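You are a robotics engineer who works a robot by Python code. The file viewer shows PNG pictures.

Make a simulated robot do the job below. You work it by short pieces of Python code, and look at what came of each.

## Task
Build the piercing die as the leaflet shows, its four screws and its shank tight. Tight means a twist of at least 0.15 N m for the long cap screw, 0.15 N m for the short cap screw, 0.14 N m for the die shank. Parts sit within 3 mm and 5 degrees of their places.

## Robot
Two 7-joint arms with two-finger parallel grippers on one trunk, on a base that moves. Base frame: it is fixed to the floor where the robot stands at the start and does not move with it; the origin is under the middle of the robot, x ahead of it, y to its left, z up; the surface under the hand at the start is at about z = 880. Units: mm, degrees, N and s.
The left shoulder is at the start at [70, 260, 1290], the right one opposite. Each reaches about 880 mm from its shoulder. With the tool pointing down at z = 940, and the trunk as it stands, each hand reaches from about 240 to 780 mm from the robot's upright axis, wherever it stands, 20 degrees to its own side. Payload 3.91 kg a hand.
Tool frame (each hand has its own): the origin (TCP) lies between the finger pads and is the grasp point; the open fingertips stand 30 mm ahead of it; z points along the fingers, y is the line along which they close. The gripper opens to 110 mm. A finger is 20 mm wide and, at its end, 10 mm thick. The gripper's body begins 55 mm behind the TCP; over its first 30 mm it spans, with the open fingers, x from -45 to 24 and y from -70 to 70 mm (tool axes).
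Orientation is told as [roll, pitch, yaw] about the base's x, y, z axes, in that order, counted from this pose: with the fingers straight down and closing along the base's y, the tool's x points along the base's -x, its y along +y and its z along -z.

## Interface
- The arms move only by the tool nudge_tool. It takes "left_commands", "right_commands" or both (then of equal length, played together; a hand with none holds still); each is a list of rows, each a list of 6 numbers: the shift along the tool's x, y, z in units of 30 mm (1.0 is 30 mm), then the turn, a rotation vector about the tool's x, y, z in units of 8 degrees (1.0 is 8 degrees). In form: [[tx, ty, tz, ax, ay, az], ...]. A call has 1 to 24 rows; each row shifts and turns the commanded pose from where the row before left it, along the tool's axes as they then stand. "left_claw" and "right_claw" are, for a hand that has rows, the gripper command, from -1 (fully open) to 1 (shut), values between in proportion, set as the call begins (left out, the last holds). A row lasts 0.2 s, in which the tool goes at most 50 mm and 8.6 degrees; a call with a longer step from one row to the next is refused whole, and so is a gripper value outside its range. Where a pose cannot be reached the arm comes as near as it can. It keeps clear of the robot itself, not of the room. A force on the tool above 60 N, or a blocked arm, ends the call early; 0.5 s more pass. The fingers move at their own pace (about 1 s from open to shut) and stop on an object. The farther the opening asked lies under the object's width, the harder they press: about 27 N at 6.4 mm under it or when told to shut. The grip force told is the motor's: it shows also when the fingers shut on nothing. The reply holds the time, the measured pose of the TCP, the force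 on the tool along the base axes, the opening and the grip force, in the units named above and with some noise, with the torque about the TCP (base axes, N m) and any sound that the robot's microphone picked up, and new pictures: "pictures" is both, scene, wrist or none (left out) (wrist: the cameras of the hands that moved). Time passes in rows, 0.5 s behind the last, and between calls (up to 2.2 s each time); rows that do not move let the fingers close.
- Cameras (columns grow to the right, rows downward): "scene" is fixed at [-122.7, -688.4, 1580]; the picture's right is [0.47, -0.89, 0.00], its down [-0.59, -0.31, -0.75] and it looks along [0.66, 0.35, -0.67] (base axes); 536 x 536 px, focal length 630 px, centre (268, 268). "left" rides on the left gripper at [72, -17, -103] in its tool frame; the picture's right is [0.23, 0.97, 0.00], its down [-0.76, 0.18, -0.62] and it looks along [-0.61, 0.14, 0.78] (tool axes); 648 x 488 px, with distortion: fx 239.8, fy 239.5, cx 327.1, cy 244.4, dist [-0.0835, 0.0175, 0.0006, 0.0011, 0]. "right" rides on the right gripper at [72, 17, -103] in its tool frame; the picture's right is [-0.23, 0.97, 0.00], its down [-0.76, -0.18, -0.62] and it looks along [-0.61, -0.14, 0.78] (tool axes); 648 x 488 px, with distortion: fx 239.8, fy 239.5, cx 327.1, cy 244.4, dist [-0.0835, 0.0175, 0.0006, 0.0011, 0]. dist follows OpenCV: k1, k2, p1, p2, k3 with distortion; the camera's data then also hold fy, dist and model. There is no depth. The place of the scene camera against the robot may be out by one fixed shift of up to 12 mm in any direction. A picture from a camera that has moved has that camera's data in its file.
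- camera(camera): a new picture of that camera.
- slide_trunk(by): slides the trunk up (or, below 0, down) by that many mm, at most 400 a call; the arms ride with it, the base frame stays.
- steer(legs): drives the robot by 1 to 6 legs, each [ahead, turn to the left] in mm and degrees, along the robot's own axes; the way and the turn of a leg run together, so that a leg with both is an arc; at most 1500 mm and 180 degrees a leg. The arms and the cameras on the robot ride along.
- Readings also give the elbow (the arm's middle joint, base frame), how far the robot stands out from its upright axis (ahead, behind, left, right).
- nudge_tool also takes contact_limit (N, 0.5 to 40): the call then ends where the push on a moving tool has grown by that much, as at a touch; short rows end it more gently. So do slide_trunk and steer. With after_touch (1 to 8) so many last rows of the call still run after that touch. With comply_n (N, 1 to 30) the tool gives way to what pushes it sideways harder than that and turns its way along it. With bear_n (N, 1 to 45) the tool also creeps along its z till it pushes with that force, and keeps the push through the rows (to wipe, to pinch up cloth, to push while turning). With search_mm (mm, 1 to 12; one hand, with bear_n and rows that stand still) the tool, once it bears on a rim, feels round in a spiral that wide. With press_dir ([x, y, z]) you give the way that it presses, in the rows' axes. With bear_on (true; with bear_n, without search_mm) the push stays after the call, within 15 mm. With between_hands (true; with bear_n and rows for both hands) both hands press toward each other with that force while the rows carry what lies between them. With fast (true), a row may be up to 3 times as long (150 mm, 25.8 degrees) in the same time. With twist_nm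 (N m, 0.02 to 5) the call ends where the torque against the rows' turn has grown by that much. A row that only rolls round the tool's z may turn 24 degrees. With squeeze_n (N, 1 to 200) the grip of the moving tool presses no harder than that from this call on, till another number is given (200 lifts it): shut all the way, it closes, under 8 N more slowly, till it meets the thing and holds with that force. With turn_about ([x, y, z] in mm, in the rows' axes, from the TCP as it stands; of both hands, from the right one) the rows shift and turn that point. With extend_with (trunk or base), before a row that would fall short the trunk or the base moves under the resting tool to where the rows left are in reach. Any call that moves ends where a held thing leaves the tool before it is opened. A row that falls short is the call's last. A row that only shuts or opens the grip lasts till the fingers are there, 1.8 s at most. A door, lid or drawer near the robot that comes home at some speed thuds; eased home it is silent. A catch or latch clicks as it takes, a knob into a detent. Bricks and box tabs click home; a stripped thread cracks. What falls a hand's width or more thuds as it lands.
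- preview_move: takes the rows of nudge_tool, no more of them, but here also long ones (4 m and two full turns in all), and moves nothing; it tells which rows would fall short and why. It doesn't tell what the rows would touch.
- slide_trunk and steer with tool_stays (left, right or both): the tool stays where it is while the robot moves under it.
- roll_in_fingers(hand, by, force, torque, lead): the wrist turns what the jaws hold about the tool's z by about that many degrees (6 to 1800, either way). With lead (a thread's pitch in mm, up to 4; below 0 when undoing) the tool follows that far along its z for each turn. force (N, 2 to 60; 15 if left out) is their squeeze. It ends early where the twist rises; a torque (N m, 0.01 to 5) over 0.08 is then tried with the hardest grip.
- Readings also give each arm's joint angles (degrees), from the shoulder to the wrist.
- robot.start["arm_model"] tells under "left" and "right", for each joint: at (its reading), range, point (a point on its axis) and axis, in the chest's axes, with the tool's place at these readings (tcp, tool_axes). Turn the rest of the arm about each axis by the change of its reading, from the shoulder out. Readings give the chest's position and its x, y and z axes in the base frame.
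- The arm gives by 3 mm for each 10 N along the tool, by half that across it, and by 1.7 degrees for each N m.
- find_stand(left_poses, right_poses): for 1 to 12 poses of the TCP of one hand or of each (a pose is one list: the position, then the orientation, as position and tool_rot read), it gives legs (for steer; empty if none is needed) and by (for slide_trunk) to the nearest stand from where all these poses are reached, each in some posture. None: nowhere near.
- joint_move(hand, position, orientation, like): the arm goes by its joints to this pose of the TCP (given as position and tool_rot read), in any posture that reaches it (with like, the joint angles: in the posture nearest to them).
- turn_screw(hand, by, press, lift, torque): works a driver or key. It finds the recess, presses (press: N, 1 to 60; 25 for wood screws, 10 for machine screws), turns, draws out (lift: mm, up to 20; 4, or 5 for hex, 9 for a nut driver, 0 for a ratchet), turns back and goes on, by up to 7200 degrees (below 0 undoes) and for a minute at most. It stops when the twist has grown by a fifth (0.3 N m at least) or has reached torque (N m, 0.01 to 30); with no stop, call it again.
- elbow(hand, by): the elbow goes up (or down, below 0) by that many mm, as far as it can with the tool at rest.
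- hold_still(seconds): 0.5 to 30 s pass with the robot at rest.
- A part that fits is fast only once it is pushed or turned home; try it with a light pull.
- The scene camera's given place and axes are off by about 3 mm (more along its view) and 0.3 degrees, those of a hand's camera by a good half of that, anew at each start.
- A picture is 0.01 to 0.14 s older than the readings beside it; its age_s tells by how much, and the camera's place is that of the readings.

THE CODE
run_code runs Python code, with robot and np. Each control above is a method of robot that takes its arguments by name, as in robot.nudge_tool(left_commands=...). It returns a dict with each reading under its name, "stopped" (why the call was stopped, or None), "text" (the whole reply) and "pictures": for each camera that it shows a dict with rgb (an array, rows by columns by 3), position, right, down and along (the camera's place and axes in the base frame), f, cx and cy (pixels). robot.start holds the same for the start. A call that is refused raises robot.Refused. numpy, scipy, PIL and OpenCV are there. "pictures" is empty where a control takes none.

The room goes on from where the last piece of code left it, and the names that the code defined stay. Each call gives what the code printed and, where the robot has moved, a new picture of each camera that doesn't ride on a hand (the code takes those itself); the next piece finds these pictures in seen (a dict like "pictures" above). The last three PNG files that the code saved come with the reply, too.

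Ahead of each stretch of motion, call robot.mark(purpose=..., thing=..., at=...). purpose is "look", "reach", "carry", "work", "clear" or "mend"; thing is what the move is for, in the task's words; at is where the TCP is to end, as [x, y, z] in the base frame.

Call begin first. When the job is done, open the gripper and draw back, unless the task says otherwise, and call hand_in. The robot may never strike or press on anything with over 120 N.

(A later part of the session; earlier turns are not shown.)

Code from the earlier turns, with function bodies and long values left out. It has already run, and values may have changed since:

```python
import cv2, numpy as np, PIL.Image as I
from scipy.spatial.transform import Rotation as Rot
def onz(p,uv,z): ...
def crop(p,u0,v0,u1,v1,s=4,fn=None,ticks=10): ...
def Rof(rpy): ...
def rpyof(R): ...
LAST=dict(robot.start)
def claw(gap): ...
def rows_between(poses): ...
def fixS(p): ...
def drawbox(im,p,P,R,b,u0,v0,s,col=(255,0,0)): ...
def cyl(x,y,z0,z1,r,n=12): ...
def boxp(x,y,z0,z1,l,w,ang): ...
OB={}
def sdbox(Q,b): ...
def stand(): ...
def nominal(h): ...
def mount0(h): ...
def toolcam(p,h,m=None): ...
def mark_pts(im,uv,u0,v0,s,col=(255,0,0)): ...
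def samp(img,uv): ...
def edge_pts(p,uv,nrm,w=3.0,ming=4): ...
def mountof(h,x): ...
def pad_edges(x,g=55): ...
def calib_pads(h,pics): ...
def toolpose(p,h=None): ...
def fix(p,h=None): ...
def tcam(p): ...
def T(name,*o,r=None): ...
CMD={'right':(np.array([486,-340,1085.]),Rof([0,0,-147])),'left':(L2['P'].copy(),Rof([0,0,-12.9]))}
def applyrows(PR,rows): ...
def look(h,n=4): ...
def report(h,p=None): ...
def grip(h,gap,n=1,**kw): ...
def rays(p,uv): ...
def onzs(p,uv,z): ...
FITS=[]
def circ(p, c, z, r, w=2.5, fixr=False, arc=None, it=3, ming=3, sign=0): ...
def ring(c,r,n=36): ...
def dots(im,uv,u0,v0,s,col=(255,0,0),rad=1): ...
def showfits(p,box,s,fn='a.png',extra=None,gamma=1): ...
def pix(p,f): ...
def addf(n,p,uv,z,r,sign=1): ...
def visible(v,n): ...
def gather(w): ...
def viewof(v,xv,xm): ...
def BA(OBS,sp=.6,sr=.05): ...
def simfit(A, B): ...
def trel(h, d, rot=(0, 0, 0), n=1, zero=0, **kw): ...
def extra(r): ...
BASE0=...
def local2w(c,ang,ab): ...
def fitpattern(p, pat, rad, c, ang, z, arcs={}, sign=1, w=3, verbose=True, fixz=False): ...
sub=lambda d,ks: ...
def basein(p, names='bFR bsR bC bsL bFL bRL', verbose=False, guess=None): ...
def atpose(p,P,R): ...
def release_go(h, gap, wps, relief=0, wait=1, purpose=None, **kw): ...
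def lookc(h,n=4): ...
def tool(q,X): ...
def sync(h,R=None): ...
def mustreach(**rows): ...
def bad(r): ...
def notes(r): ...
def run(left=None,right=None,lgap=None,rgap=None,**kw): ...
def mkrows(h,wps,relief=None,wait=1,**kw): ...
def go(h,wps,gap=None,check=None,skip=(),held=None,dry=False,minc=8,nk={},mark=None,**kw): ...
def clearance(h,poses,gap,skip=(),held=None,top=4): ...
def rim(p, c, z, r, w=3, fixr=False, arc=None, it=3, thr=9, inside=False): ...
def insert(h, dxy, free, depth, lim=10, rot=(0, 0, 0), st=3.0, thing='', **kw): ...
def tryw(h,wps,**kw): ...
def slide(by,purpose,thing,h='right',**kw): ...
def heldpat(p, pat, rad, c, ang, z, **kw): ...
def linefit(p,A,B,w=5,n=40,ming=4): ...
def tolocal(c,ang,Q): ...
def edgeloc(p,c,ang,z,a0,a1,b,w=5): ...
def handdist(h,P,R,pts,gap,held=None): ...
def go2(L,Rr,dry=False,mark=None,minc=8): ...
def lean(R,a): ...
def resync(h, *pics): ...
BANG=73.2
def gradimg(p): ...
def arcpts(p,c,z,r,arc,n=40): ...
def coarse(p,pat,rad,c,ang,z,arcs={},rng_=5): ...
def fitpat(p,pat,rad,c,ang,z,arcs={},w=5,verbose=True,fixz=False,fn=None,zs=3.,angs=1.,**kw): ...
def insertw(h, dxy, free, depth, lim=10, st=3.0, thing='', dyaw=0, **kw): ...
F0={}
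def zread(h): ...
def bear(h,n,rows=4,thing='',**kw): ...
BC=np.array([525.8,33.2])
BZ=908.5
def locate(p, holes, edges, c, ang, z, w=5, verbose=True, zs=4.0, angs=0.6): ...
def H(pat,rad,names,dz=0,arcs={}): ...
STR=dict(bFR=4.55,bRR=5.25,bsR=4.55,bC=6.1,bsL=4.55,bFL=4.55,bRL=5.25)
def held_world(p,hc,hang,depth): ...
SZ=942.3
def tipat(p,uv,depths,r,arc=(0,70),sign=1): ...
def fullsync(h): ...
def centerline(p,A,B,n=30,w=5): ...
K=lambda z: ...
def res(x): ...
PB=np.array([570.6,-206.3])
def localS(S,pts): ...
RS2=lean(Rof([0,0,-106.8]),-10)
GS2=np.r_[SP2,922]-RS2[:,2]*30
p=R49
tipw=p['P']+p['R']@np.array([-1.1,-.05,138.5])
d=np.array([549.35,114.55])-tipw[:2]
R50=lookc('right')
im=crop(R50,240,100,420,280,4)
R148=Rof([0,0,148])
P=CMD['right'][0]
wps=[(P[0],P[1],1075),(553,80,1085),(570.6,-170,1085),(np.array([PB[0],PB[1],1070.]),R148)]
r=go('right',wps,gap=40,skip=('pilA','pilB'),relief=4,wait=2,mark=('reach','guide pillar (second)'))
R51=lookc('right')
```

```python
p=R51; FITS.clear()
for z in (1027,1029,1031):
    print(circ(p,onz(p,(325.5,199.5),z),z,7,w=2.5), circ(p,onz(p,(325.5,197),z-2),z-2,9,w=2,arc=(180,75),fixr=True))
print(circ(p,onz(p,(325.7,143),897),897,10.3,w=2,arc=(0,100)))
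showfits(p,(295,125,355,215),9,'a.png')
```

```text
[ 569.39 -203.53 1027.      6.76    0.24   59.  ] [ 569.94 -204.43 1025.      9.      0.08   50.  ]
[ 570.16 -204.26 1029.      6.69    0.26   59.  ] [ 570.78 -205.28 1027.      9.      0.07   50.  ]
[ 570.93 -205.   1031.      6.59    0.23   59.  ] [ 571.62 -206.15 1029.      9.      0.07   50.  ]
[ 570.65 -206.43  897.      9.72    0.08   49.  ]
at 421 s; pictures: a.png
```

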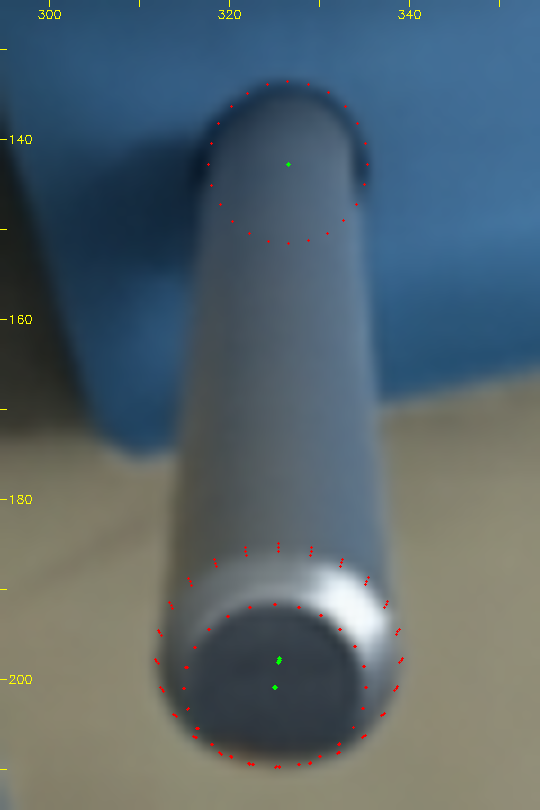

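```python
G=np.array([570.8,-205.7,1021.])
r=go('right',[(G,R148)],skip=('pilB',),mark=('reach','guide pillar (second)'))
r=grip('right',0)
R52=lookc('right')
I.fromarray(crop(R52,240,100,420,280,4)).save('a.png')
```

```text
clearance [(94.0, 'rackR', 'tip', 2), (120.6, 'leaflet', 'cam', 2), (154.8, 'stack', 'tip', 2), (172.7, 'key', 'body', 2)]
right t 421.6 pos [571.2, -206.1, 1020.4] rot [0.2, 0.1, 148.1] F [1.0, -0.1, 0.2] T [0.01, -0.01, 0.02] gap 39.4 0.1 q [95, 32, -118, 122, -66, -10, 16] stop None
right t 422.3 pos [571.4, -206.1, 1020.1] rot [0.2, 0.2, 148.1] F [-0.3, -0.9, 1.4] T [-0.01, -0.02, 0.03] gap 17.7 27.0 q [95, 32, -118, 122, -66, -10, 16] stop None
  >> left_mean force: [0.12, -0.39, -0.24]
  >> right_mean force: [-0.21, -0.38, 0.2]
 cam-pose [ 569.24 -206.68 1019.66] [  0.19   0.23 147.99] | reading-cmd [ 0.6 -0.4 -0.9] [-0.28 -0.06  0.1 ] | cam-cmd [-1.56 -0.98 -1.34] [-0.28 -0.09 -0.01]
at 422 s; pictures: scene, a.png
```

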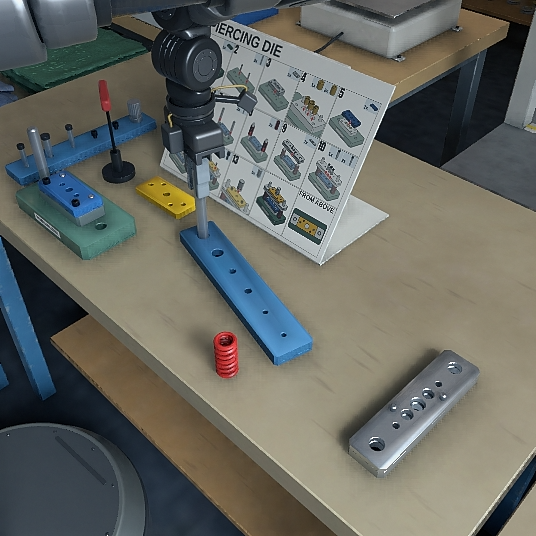

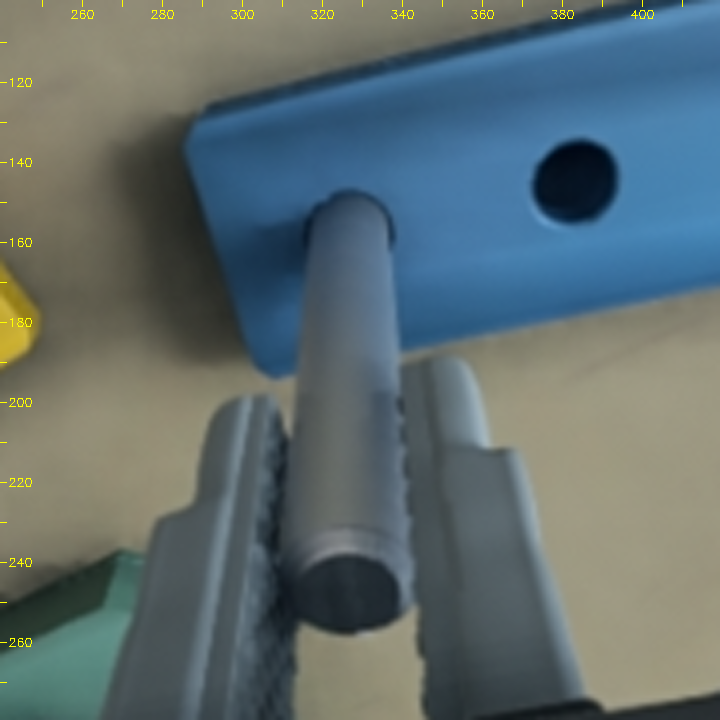

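```python
OB.pop('pilB',None)
wps=[(G[0],G[1],1055),(565,-190,1080),(510,-70,1080),(np.array([500.9,-47.4,1072.]),R148)]
r=go('right',wps,mark=('carry','guide pillar (second)'),rad=15)
R53=lookc('right')
I.fromarray(crop(R53,240,70,420,230,5)).save('a.png')
```

```text
clearance [(91.1, 'scr1', 'tip', 7), (94.0, 'rackR', 'tip', 0), (98.0, 'stack', 'tip', 7), (116.8, 'key', 'body', 7)]
right t 424.2 pos [500.6, -48.4, 1071.8] rot [0.2, 0.1, 148.1] F [1.2, -0.2, -3.3] T [0.01, 0.0, 0.0] gap 17.7 26.9 q [98, 4, -111, 137, -70, -9, 59] stop None
 cam-pose [ 499.85  -46.99 1071.4 ] [  0.13   0.12 147.98] | reading-cmd [-0.3 -1.  -0.2] [-0.22  0.02  0.1 ] | cam-cmd [-1.05  0.41 -0.6 ] [-0.18 -0.03 -0.02]
at 424 s; pictures: scene, a.png
```

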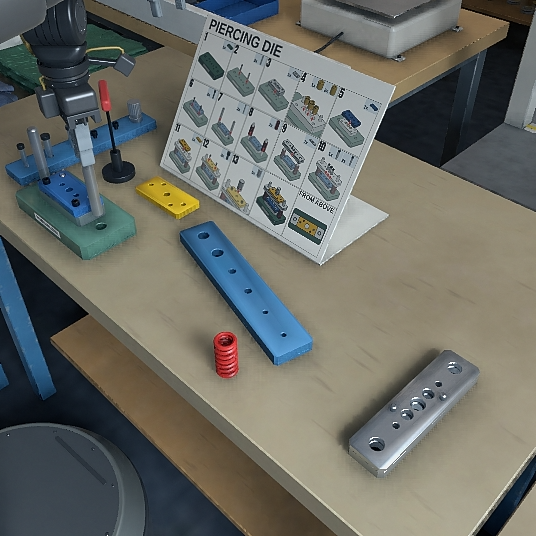

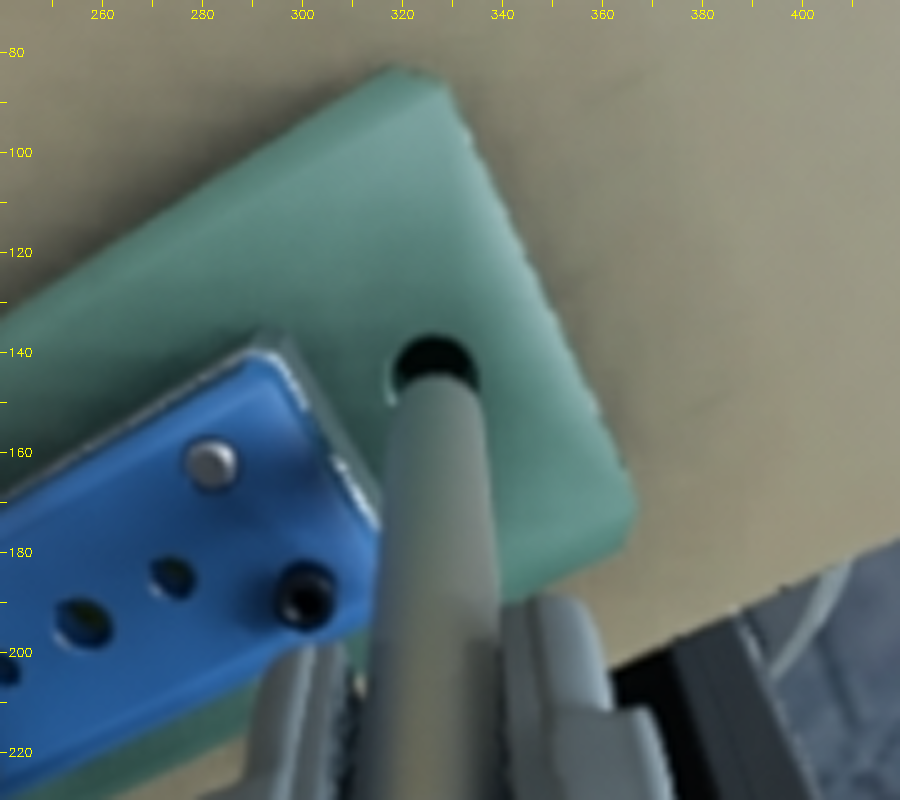

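```python
p=R53; FITS.clear()
c,a,z=locate(p,H(BASE0,STR,'bsR bC bsL bRL bRR',dz=SZ-BZ),[],BC,BANG,BZ)
print(local2w(c,73.15,[-84,0]))
f1=circ(p,onz(p,(326.3,145),z),z,9.4,w=2,arc=(0,80),sign=1); print('hole free',f1)
f2=circ(p,f1[:2],z,9.4,w=1.5,arc=(0,80),sign=1,fixr=True); print('hole fix',f2)
t=tipat(p,(326.7,152),[137,139,141],9,arc=(0,70),sign=-1)
showfits(p,(300,120,360,180),14,'a.png',gamma=.7)
```

```text
located [524.65  34.71] 73.12 907.35 | bsR [ 0.04 -0.62] r4.7 bC [-0.14  0.06] r6.0 bsL [-0.07  0.51] r4.3 bRL [ 0.07 -0.14] r5.2 bRR [0.1  0.09] r5.6 | edges []
[500.3  -45.68]
hole free [500.57 -47.15 907.35   9.02   0.08  50.  ]
hole fix [500.24 -46.83 907.35   9.4    0.13  50.  ]
tip [array([ -1.26,  -0.16, 137.  ]), array([ -1.81,  -0.26, 139.  ]), array([ -2.35,  -0.36, 141.  ])]
at 424 s; pictures: a.png
```

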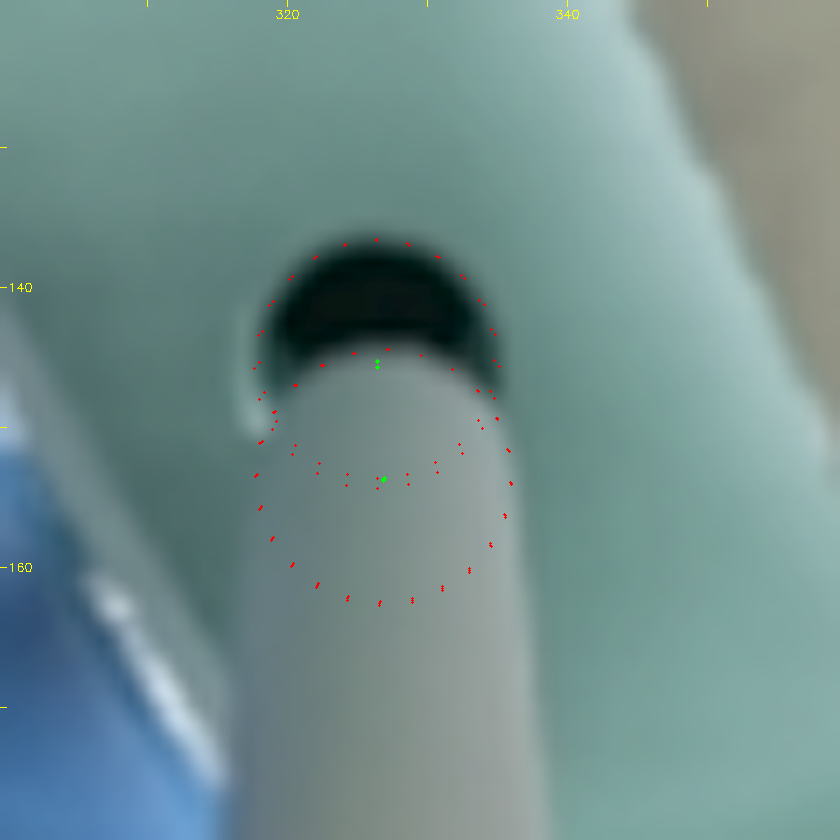

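```python
tipw=p['P']+p['R']@np.array([-1.35,-.17,138]); print(tipw)
d=np.array([500.55,-47.1])-tipw[:2]; print(d)
r=insertw('right',d,20,33,lim=10,st=3.0,thing='guide pillar (right)')
```

```text
[499.86 -47.03 934.  ]
[ 0.69 -0.07]
right t 427.5 pos [502.6, -46.3, 1018.9] rot [0.3, 0.0, 148.1] F [-0.1, 0.8, 0.4] T [0.06, 0.08, 0.03] gap 17.7 26.8 q [91, 4, -116, 131, -70, -16, 53] stop None
went down 52.3 of 53
at 427 s; pictures: scene
```

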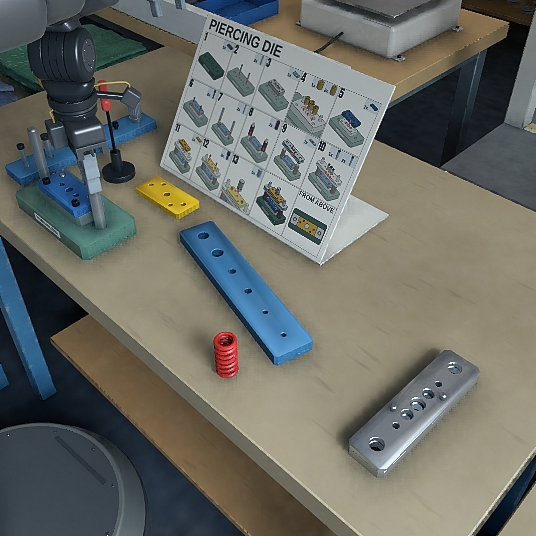

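```python
r=bear('right',15,rows=4,thing='guide pillar (right)')
OB['pilB']=cyl(501.3,-47.2,908,1030,9.5)
P=CMD['right'][0]; print(P)
R155=Rof([0,0,155])
wps=[(P[0],P[1],1075),(500,-90,1085),(480,-290,1060),(400,-365,1020),(np.array([352,-377,990.]),R155)]
ps=go('right',wps,gap=52,skip=('pilB','spring1'),relief=4,wait=2,dry=True)
```

```text
right t 428.4 pos [502.3, -46.3, 1018.8] rot [0.2, 0.1, 148.1] F [-0.9, 0.7, 12.2] T [0.04, 0.06, 0.02] gap 17.7 26.5 q [91, 4, -116, 131, -70, -16, 53] stop None
  >> left_mean force: [0.13, -0.1, -0.34]
  >> right_mean force: [-1.27, 0.34, 9.96]
sank 0.1
[ 501.59  -47.47 1015.35]
clearance [(38.4, 'scr1', 'tip', 0), (45.3, 'stack', 'tip', 0), (81.5, 'rackR', 'tip', 13), (92.9, 'key', 'body', 0)]
16 rows ok
at 428 s; pictures: scene
```

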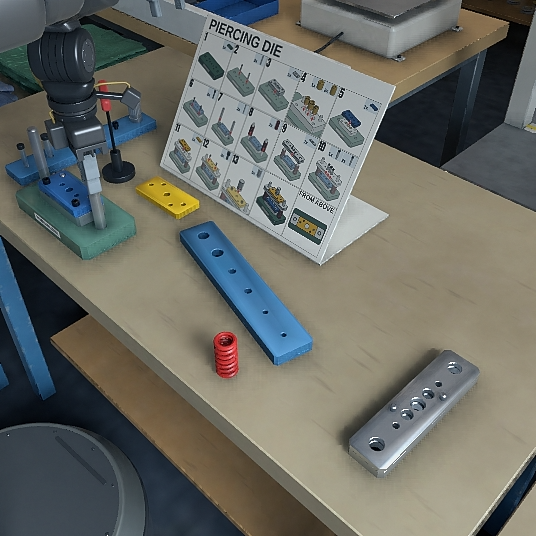

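```python
r=go('right',wps,gap=52,skip=('pilB','spring1'),relief=4,wait=2,mark=('reach','spring (first)'))
R54=lookc('right')
I.fromarray(crop(R54,240,100,420,280,5)).save('a.png')
```

```text
clearance [(38.4, 'scr1', 'tip', 0), (45.3, 'stack', 'tip', 0), (81.5, 'rackR', 'tip', 13), (92.9, 'key', 'body', 0)]
right t 432.1 pos [352.7, -377.4, 988.3] rot [0.2, 0.3, 155.1] F [-0.3, -0.1, -0.1] T [0.01, -0.02, 0.04] gap 51.4 0.1 q [86, 82, -124, 137, -63, -27, -30] stop None
 cam-pose [ 353.   -378.22  989.28] [  0.29   0.35 155.04] | reading-cmd [ 0.7 -0.4 -1.7] [-0.31 -0.19  0.1 ] | cam-cmd [ 1.   -1.22 -0.72] [-0.41 -0.2   0.04]
at 432 s; pictures: scene, a.png
```

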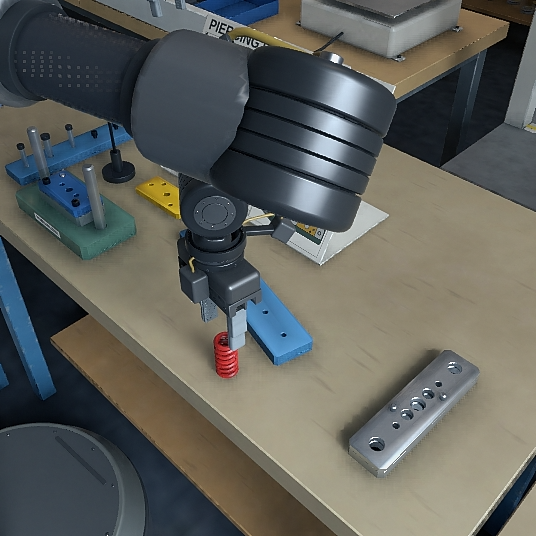

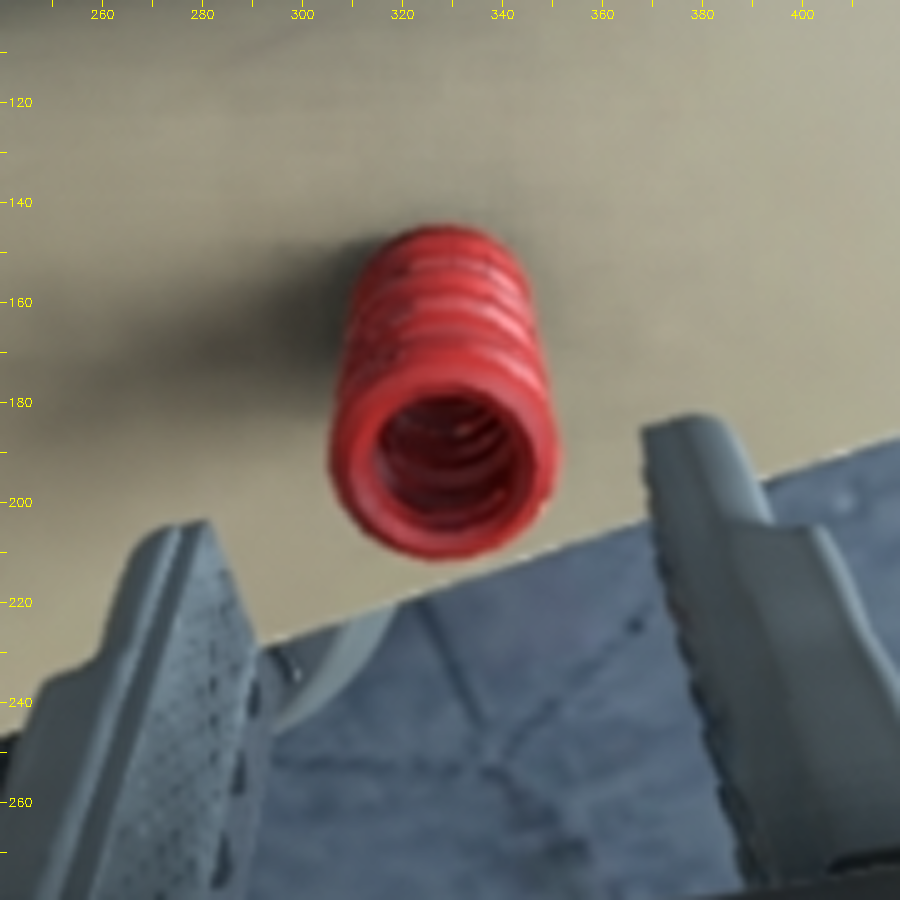

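```python
p=R54; FITS.clear()
fb=circ(p,onz(p,(328,162),879),879,16.3,w=3,arc=(0,70)); print('bottom',fb)
for z in (932,935,938,941):
    print('top',circ(p,onz(p,(328.3,191),z),z,16.3,w=3,arc=(180,95)), circ(p,onz(p,(330,191.5),z),z,11,w=2.5,arc=(0,90),sign=1))
showfits(p,(295,135,365,220),9,'a.png')
```

```text
bottom [ 350.84 -377.75  879.     16.17    0.08   50.  ]
top [ 348.7  -375.74  932.     16.4     0.08   50.  ] [ 347.06 -376.34  932.     11.97    0.17   50.  ]
top [ 349.86 -376.6   935.     16.08    0.08   50.  ] [ 348.24 -377.18  935.     11.76    0.18   50.  ]
top [ 351.01 -377.47  938.     15.78    0.08   50.  ] [ 349.04 -377.6   938.     11.82    0.17   50.  ]
top [ 352.17 -378.34  941.     15.47    0.08   50.  ] [ 350.64 -378.93  941.     11.29    0.17   50.  ]
at 432 s; pictures: a.png
```

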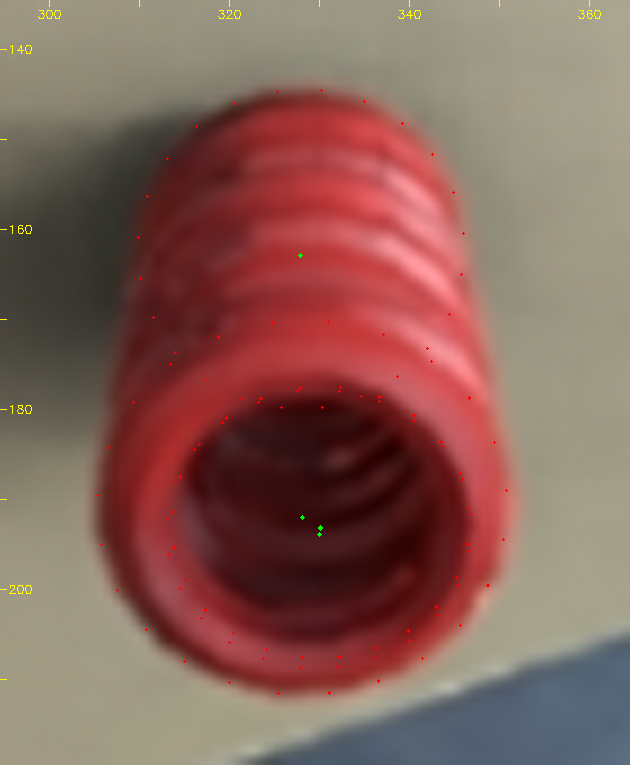

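```python
G=np.array([350.9,-377.5,952.])
r=go('right',[(G,R155)],skip=('spring1',),mark=('reach','spring (first)'))
r=grip('right',0)
R55=lookc('right')
I.fromarray(crop(R55,240,120,420,300,4)).save('a.png')
OB.pop('spring1',None)
R135=Rof([0,0,135])
wps=[(G[0],G[1],985),(420,-340,1050),(495,-200,1120),(501,-90,1125),(np.array([501.3,-47.2,1122.]),R148)]
ps=go('right',wps,dry=True)
```

```text
clearance [(58.0, 'rackR', 'tip', 1), (159.8, 'holder', 'wrist', 1), (209.1, 'leaflet', 'joint', 1), (289.8, 'pilB', 'body', 0)]
right t 433.0 pos [352.3, -378.8, 950.8] rot [0.2, 0.3, 155.0] F [-0.1, 0.9, 0.6] T [0.0, 0.01, 0.02] gap 51.4 0.0 q [76, 80, -122, 131, -54, -30, -36] stop None
right t 433.9 pos [352.6, -379.5, 950.2] rot [0.2, 0.3, 155.0] F [-0.4, 0.1, 1.3] T [0.04, 0.05, -0.01] gap 31.4 27.4 q [76, 80, -122, 131, -54, -30, -36] stop None
  >> left_mean force: [-0.03, 0.04, -0.29]
  >> right_mean force: [-0.01, -0.12, 0.17]
 cam-pose [ 351.74 -379.99  950.23] [  0.07   0.36 154.96] | reading-cmd [ 1.7 -2.  -1.8] [-0.31 -0.19 -0.  ] | cam-cmd [ 0.84 -2.49 -1.77] [-0.21 -0.3  -0.04]
clearance [(59.1, 'rackR', 'tip', 0), (62.3, 'pilB', 'tip', 13), (136.3, 'key', 'tip', 13), (140.4, 'scr1', 'tip', 13)]
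Traceback (most recent call last):
  File "code125", line 9, in <module>
    ps=go('right',wps,dry=True)
  File "code36", line 41, in go
    mustreach(**{h:rows})
    ~~~~~~~~~^^^^^^^^^^^^
  File "code36", line 13, in mustreach
    if 'every row is in reach' not in t: raise RuntimeError('NOT MOVED: '+t)
                                         ^^^^^^^^^^^^^^^^^^^^^^^^^^^^^^^^^^^
RuntimeError: NOT MOVED: right hand would fall short: row 6, 7, 8, 9, 10, 11, 12 (row 6: joint 3, 4 at its end (1 is at the shoulder); short by 30.0 mm and 1.0 degrees; another posture of the arm reaches the last pose; with extend_with the robot looks for a place from which the rows are in reach)
at 434 s; pictures: scene, a.png
```

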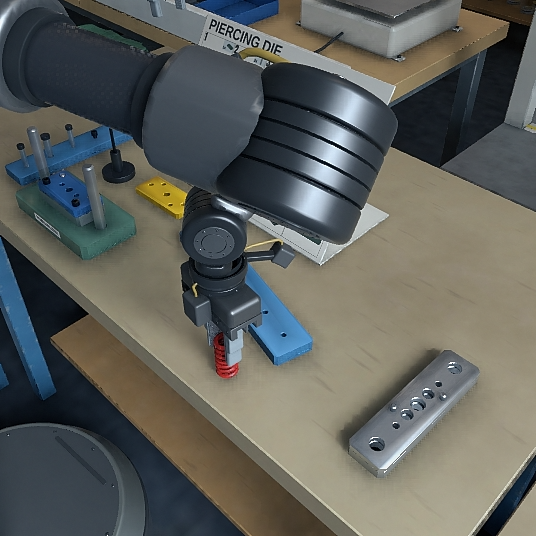

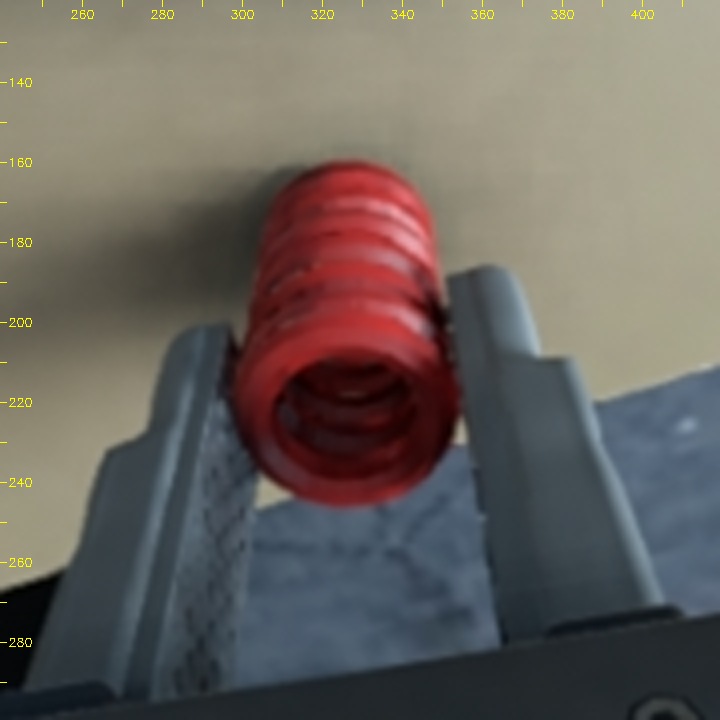

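```python
E=np.array([501.3,-47.2,1116.])
for wps in ([(G[0],G[1],985),(480,-330,1005),(530,-200,1060),(520,-100,1118),(E,R148)],
            [(G[0],G[1],985),(500,-320,1000),(545,-180,1080),(525,-90,1120),(E,R148)],
            [(G[0],G[1],985),(470,-300,990),(520,-170,1040),(520,-110,1118),(E,R148)]):
    try: go('right',wps,dry=True)
    except Exception as e: print(e)
```

```text
clearance [(56.3, 'pilB', 'tip', 12), (59.1, 'rackR', 'tip', 0), (134.4, 'scr1', 'tip', 13), (134.8, 'key', 'tip', 13)]
13 rows ok
clearance [(56.3, 'pilB', 'tip', 14), (59.1, 'rackR', 'tip', 0), (134.4, 'scr1', 'tip', 14), (134.8, 'key', 'tip', 14)]
14 rows ok
clearance [(55.6, 'pilB', 'tip', 10), (59.1, 'rackR', 'tip', 0), (128.4, 'stack', 'tip', 9), (134.4, 'scr1', 'tip', 13)]
13 rows ok
at 434 s; pictures: scene
```

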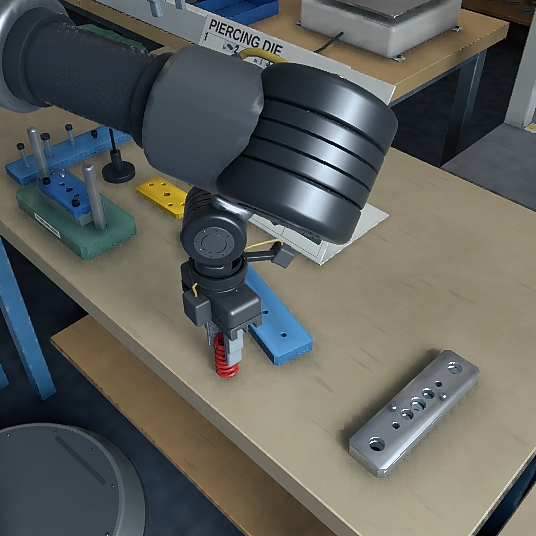

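```python
E=np.array([501.3,-47.2,1120.])
wps=[(G[0],G[1],988),(480,-330,1005),(530,-200,1060),(520,-100,1122),(E,R148)]
r=go('right',wps,mark=('carry','spring (first)'))
R56=lookc('right')
I.fromarray(crop(R56,240,100,420,280,5)).save('a.png')
```

```text
clearance [(59.1, 'rackR', 'tip', 0), (60.3, 'pilB', 'tip', 12), (135.8, 'key', 'tip', 13), (138.4, 'scr1', 'tip', 13)]
right t 437.0 pos [502.5, -47.0, 1119.7] rot [-0.1, 0.0, 148.2] F [-0.1, 0.1, -1.3] T [0.03, 0.0, -0.02] gap 31.4 26.6 q [106, 6, -106, 140, -68, -1, 61] stop None
 cam-pose [ 501.63  -48.78 1119.12] [ -0.09   0.09 148.17] | reading-cmd [ 1.2  0.2 -0.3] [ 0.08 -0.05  0.2 ] | cam-cmd [ 0.33 -1.58 -0.88] [ 0.03 -0.12  0.17]
at 437 s; pictures: scene, a.png
```

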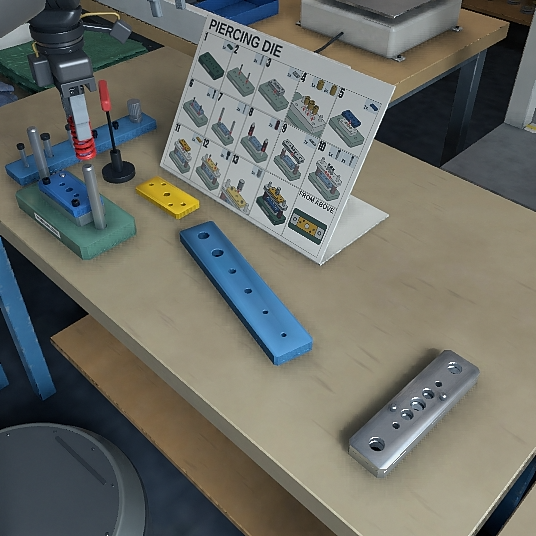

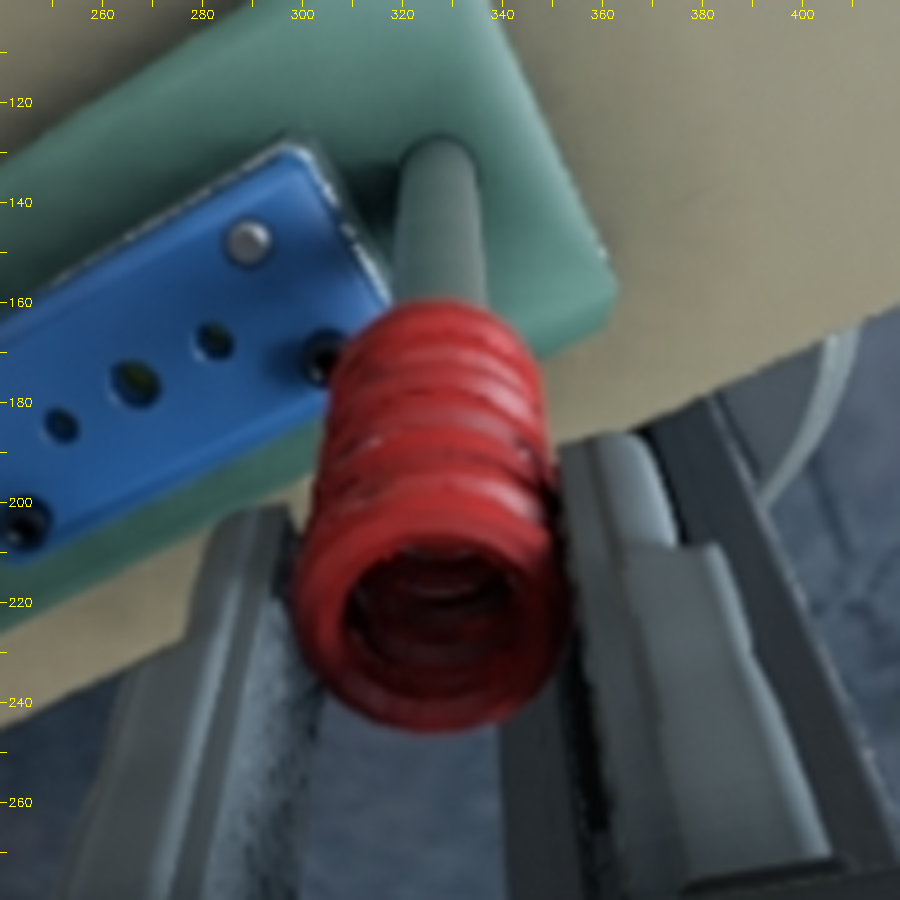

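```python
p=R56; FITS.clear()
f=circ(p,onz(p,(327.2,134),909),909,9.3,w=2,arc=(0,80),fixr=True); print('foot',f)
t=tipat(p,(326,180),[69,71,73],16,arc=(0,70),sign=0)
t2=tipat(p,(326,221),[12,14,16],16,arc=(180,70),sign=0)
showfits(p,(290,115,365,255),6,'a.png')
print(p['P']+p['R']@t[1])
```

```text
foot [501.36 -46.11 909.     9.3    0.25  49.  ]
tip [array([ 0.07,  0.  , 69.  ]), array([-0.6 , -0.08, 71.  ]), array([-1.23, -0.19, 73.  ])]
tip [array([-0.67, -0.59, 12.  ]), array([-2.27, -1.01, 14.  ]), array([-3.89, -1.38, 16.  ])]
[ 500.95  -46.74 1049.  ]
at 437 s; pictures: a.png
```

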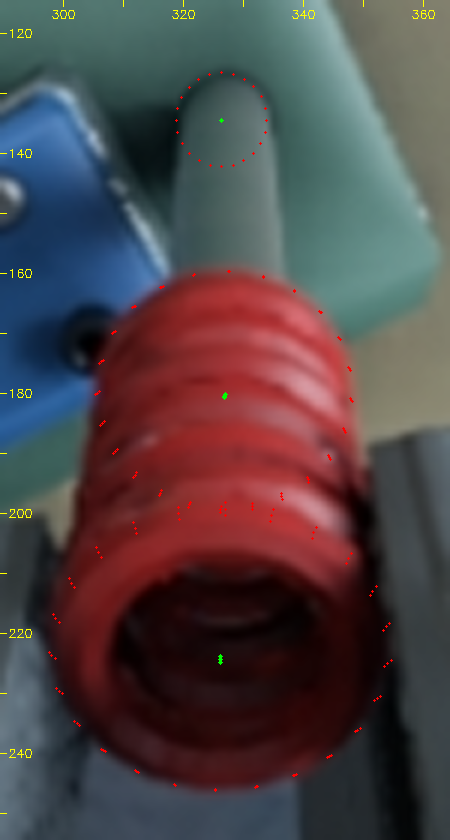

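```python
F0['right']=-1
r=insertw('right',(0.4,0.4),10,131,lim=8,st=6.0,thing='spring (first)')
R57=lookc('right')
I.fromarray(crop(R57,220,100,440,380,3)).save('a.png')
```

```text
right t 443.5 pos [501.3, -47.2, 980.0] rot [0.1, 0.1, 148.3] F [-1.1, 0.2, -0.1] T [0.04, 0.04, 0.01] gap 31.4 26.7 q [86, 4, -120, 127, -68, -21, 49] stop stopped in row 23 (right hand): the force on the tool changed by as much as was asked; the commanded pose now lies on the row's line, as far along as the tool got
  >> stopped in row 23 (right hand): the force on the tool changed by as much as was asked; the commanded pose now lies on the row's line, as far along as the tool got
went down 139.5 of 141
 cam-pose [499.66 -48.02 979.78] [  0.17   0.21 148.2 ] | reading-cmd [-0.4  -0.4  -0.48] [-0.14 -0.03  0.3 ] | cam-cmd [-2.04 -1.22 -0.7 ] [-0.25 -0.09  0.19]
at 443 s; pictures: scene, a.png
```

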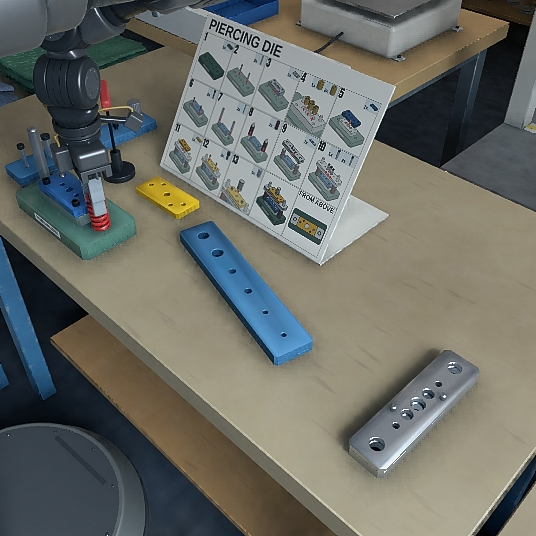

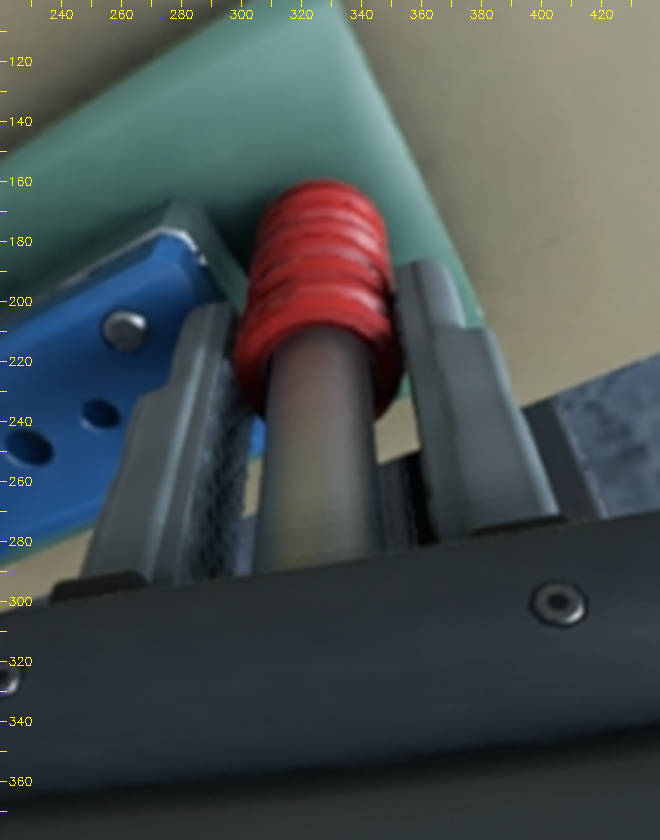

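```python
OB['sprB']=cyl(501.3,-47.2,908,969,16.5)
P=CMD['right'][0]; print(P, GS2, rpyof(RS2), CMD['left'][0], LAST['chest position'])
R162=Rof([0,0,161.7])
wps=[(P[0],P[1],1075),(515,-110,1080),(515,-330,1075),(np.array([404.4,-634,1075.]),R162)]
tryw('right',wps,gap=39,skip=('pilB','sprB'),relief=1,wait=2)
print(robot.find_stand(left_poses=[list(GS2)+list(rpyof(RS2)),[550,114,1125]+list(rpyof(RS2)),[550,114,980]+list(rpyof(RS2))])['text'])
```

```text
[501.7  -46.8  980.48] [875.96  27.79 951.54] [   0.   -10.  -106.8] [ 881.48   46.08 1159.87] [214.6, 109.2, 1378.9]
clearance [(7.5, 'stack', 'tip', 0), (9.3, 'scr1', 'tip', 0), (90.3, 'key', 'body', 0), (91.4, 'scr2', 'fing', 0)]
21 rows ok
legs: [[0.0, -15.0]]
by: -400.0
at 443 s; pictures: scene
```

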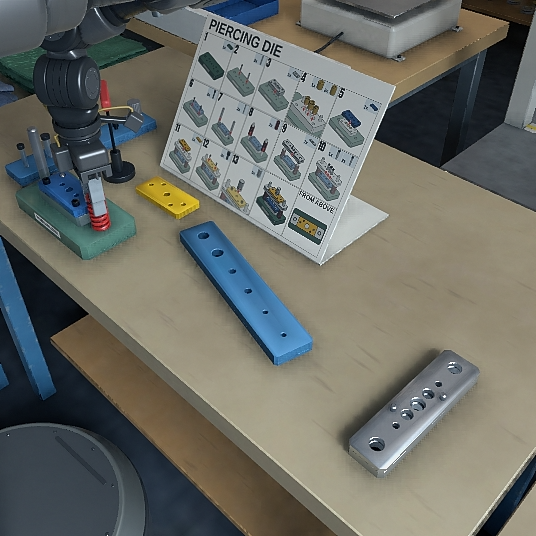

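```python
def prev(h,wps,**kw):
    rows,ps=mkrows(h,wps,**kw)
    # thin out for preview
    ps2=ps[::max(1,int(np.ceil(len(ps)/22)))]+[ps[-1]]
    t=robot.preview_move(**{h+'_commands':rows_between(ps2)})['text']; print(t[:420])
for dz in (80,90,100,120):
    D=np.array([0,0,dz]); print(dz)
    prev('left',[(GS2+D,RS2)])
    prev('left',[GS2+D,GS2+D+[0,0,60],np.array([760,130,1130])+D,(np.array([551,119,1125])+D,RS2)])
```

```text
80
every row is in reach
every row is in reach
90
every row is in reach
every row is in reach
100
every row is in reach
every row is in reach
120
every row is in reach
every row is in reach
at 443 s; pictures: scene
```

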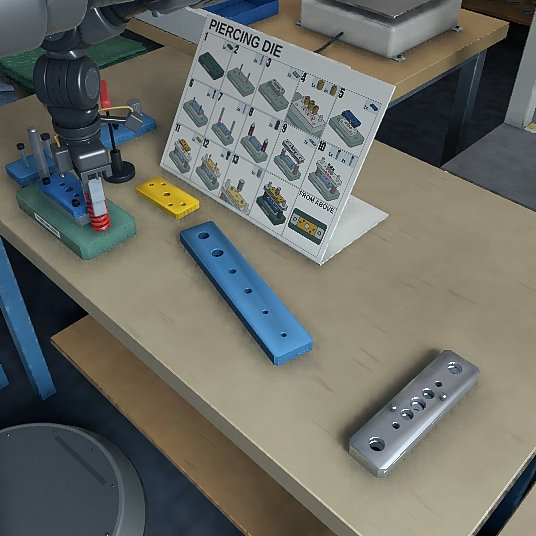

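```python
r=go('right',wps,gap=39,skip=('pilB','sprB'),relief=1,wait=2,minc=5,mark=('reach','punch holder'))
R58=lookc('right')
r=slide(-90,'reach','spring (second)',h='left')
fullsync('left')
L27=lookc('left'); R59=lookc('right')
I.fromarray(crop(L27,240,70,420,250,5)).save('a.png')
I.fromarray(R59['rgb']).save('b.png')
print(CMD['left'][0],rpyof(CMD['left'][1]))
```

```text
clearance [(7.5, 'stack', 'tip', 0), (9.3, 'scr1', 'tip', 0), (90.3, 'key', 'body', 0), (91.4, 'scr2', 'fing', 0)]
right t 448.6 pos [404.9, -634.3, 1077.9] rot [0.3, 0.1, 161.8] F [0.1, 0.5, 0.2] T [0.01, 0.0, -0.02] gap 39.2 0.1 q [107, 86, -117, 84, -80, 2, -87] stop None
 cam-pose [ 404.56 -634.84 1075.52] [  0.15   0.18 161.72] | reading-cmd [ 0.5 -0.3  2.9] [-0.32 -0.    0.1 ] | cam-cmd [ 0.16 -0.84  0.52] [-0.2  -0.13  0.02]
right t 450.4 pos [405.4, -633.7, 986.6] rot [0.3, 0.0, 161.7] F [-0.3, 0.3, -0.8] T [0.01, -0.03, 0.03] gap 39.2 0.1 q [104, 86, -115, 84, -80, 2, -87] stop None
left t 450.4 pos [880.1, 46.8, 1070.6] rot [0.4, -10.2, -106.9] F [0.7, 0.3, -1.7] T [-0.03, -0.01, 0.01] gap 46.6 0.0 q [102, 2, -116, 50, -69, 32, 48] stop None
chest 1383.3 -> 1293.7
 cam-pose [ 880.01   48.85 1071.66] [   0.39  -10.11 -106.85] | reading-cmd [ 0.04 -1.03 -0.53] [-0.05  0.01 -0.02] | cam-cmd [-0.04  1.03  0.53] [ 0.05 -0.01  0.02]
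 cam-pose [ 404.52 -634.66  986.51] [  0.3    0.25 161.66] | reading-cmd [1.  0.3 1.6] [-0.28  0.09 -0.  ] | cam-cmd [ 0.12 -0.66  1.51] [-0.36 -0.14 -0.04]
[ 880.06   47.83 1071.13] [   0.39  -10.15 -106.88]
at 450 s; pictures: scene, a.png, b.png
```

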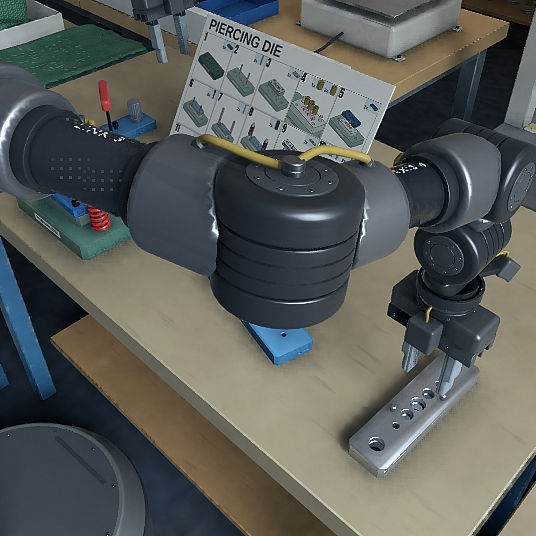

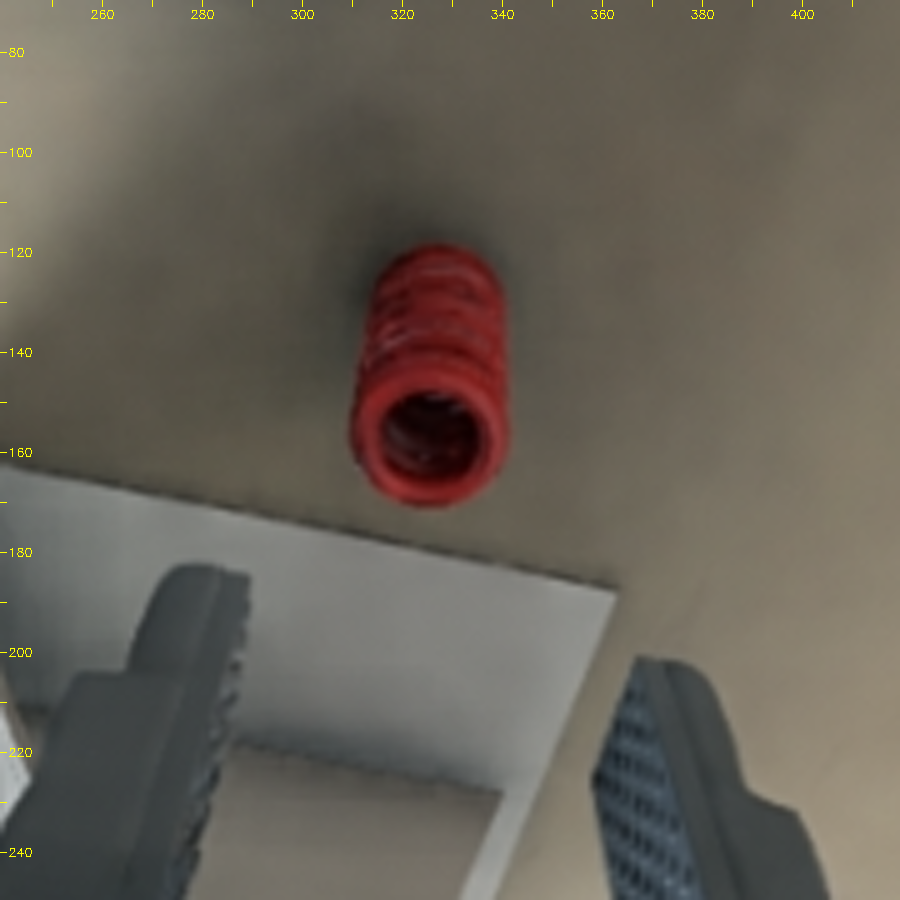

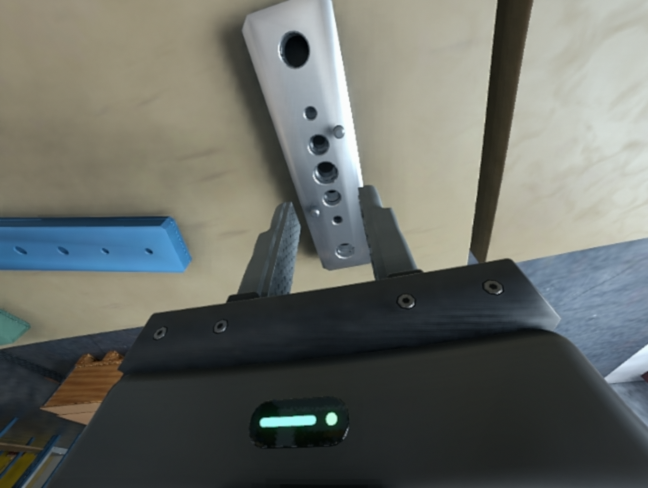

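```python
p=L27; FITS.clear()
fb=circ(p,onz(p,(327,131),878.5),878.5,16.1,w=3,arc=(0,70),fixr=True); print('bottom',fb)
for z in (934,936,938):
    print('top',circ(p,onz(p,(325.5,156),z),z,16.1,w=3,arc=(180,95)))
showfits(p,(295,105,365,180),9,'a.png')
S2=fb[:2]
tip=np.r_[S2,921.]; GS2=tip-RS2[:,2]*30; print(GS2)
# the fingers come along the tool's z for the last 30 mm
tryw('left',[GS2-RS2[:,2]*40,(GS2,RS2)],gap=50,skip=('spring2',))
```

```text
bottom [873.03  19.1  878.5   16.1    0.1   50.  ]
top [872.83  17.61 934.    16.28   0.13  50.  ]
top [872.97  18.65 936.    16.14   0.11  50.  ]
top [873.12  19.73 938.    16.     0.1   50.  ]
[874.54  24.09 950.54]
clearance [(29.0, 'leaflet', 'joint', 5), (57.2, 'rackL', 'tip', 5), (69.0, 'shank', 'body', 5), (105.5, 'key', 'body', 2)]
5 rows ok
at 450 s; pictures: scene, a.png
```

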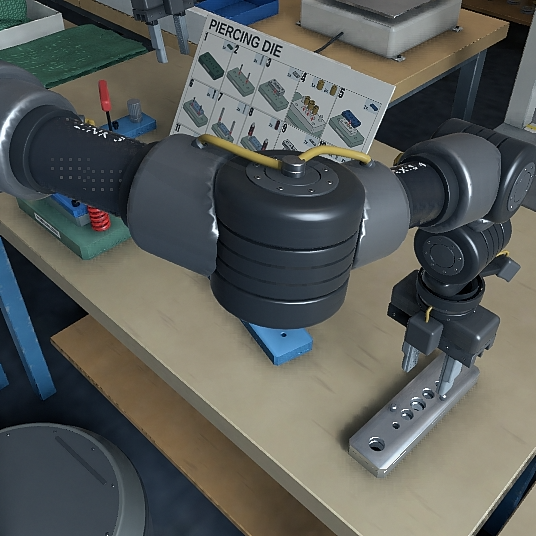

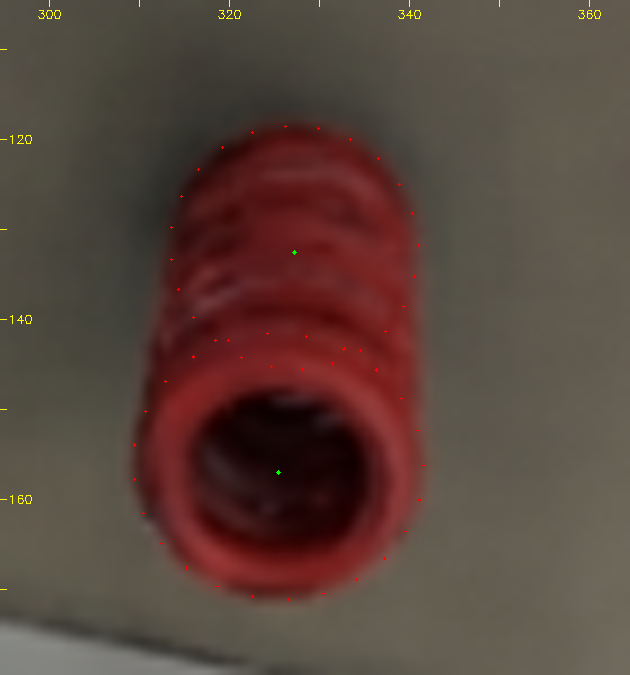

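```python
GS2=np.r_[S2,929.]-RS2[:,2]*22; print(GS2)
r=go('left',[GS2-RS2[:,2]*40,(GS2,RS2)],gap=50,skip=('spring2',),mark=('reach','spring (second)'))
L28=lookc('left')
p=L28; FITS.clear()
print(circ(p,S2,878.5,16.1,w=4,arc=(0,70),fixr=True), circ(p,S2,936.5,16.1,w=4,arc=(180,80),fixr=True))
showfits(p,(260,130,400,280),6,'a.png')
```

```text
[874.14  22.76 950.67]
clearance [(28.0, 'leaflet', 'joint', 5), (58.5, 'rackL', 'tip', 5), (69.9, 'shank', 'body', 5), (105.5, 'key', 'body', 2)]
left t 451.8 pos [874.4, 22.8, 950.6] rot [0.1, -10.0, -106.9] F [0.3, -0.3, 0.8] T [0.01, -0.01, 0.01] gap 50.5 0.0 q [89, -4, -120, 39, -62, 29, 47] stop None
 cam-pose [875.31  24.7  949.73] [   0.31  -10.04 -106.91] | reading-cmd [ 0.26  0.04 -0.07] [-0.03 -0.09 -0.08] | cam-cmd [ 1.18  1.94 -0.93] [-0.13 -0.28 -0.06]
[871.7   18.46 878.5   16.1    0.08  50.  ] [873.45  19.85 936.5   16.1    0.53  47.  ]
at 452 s; pictures: scene, a.png
```

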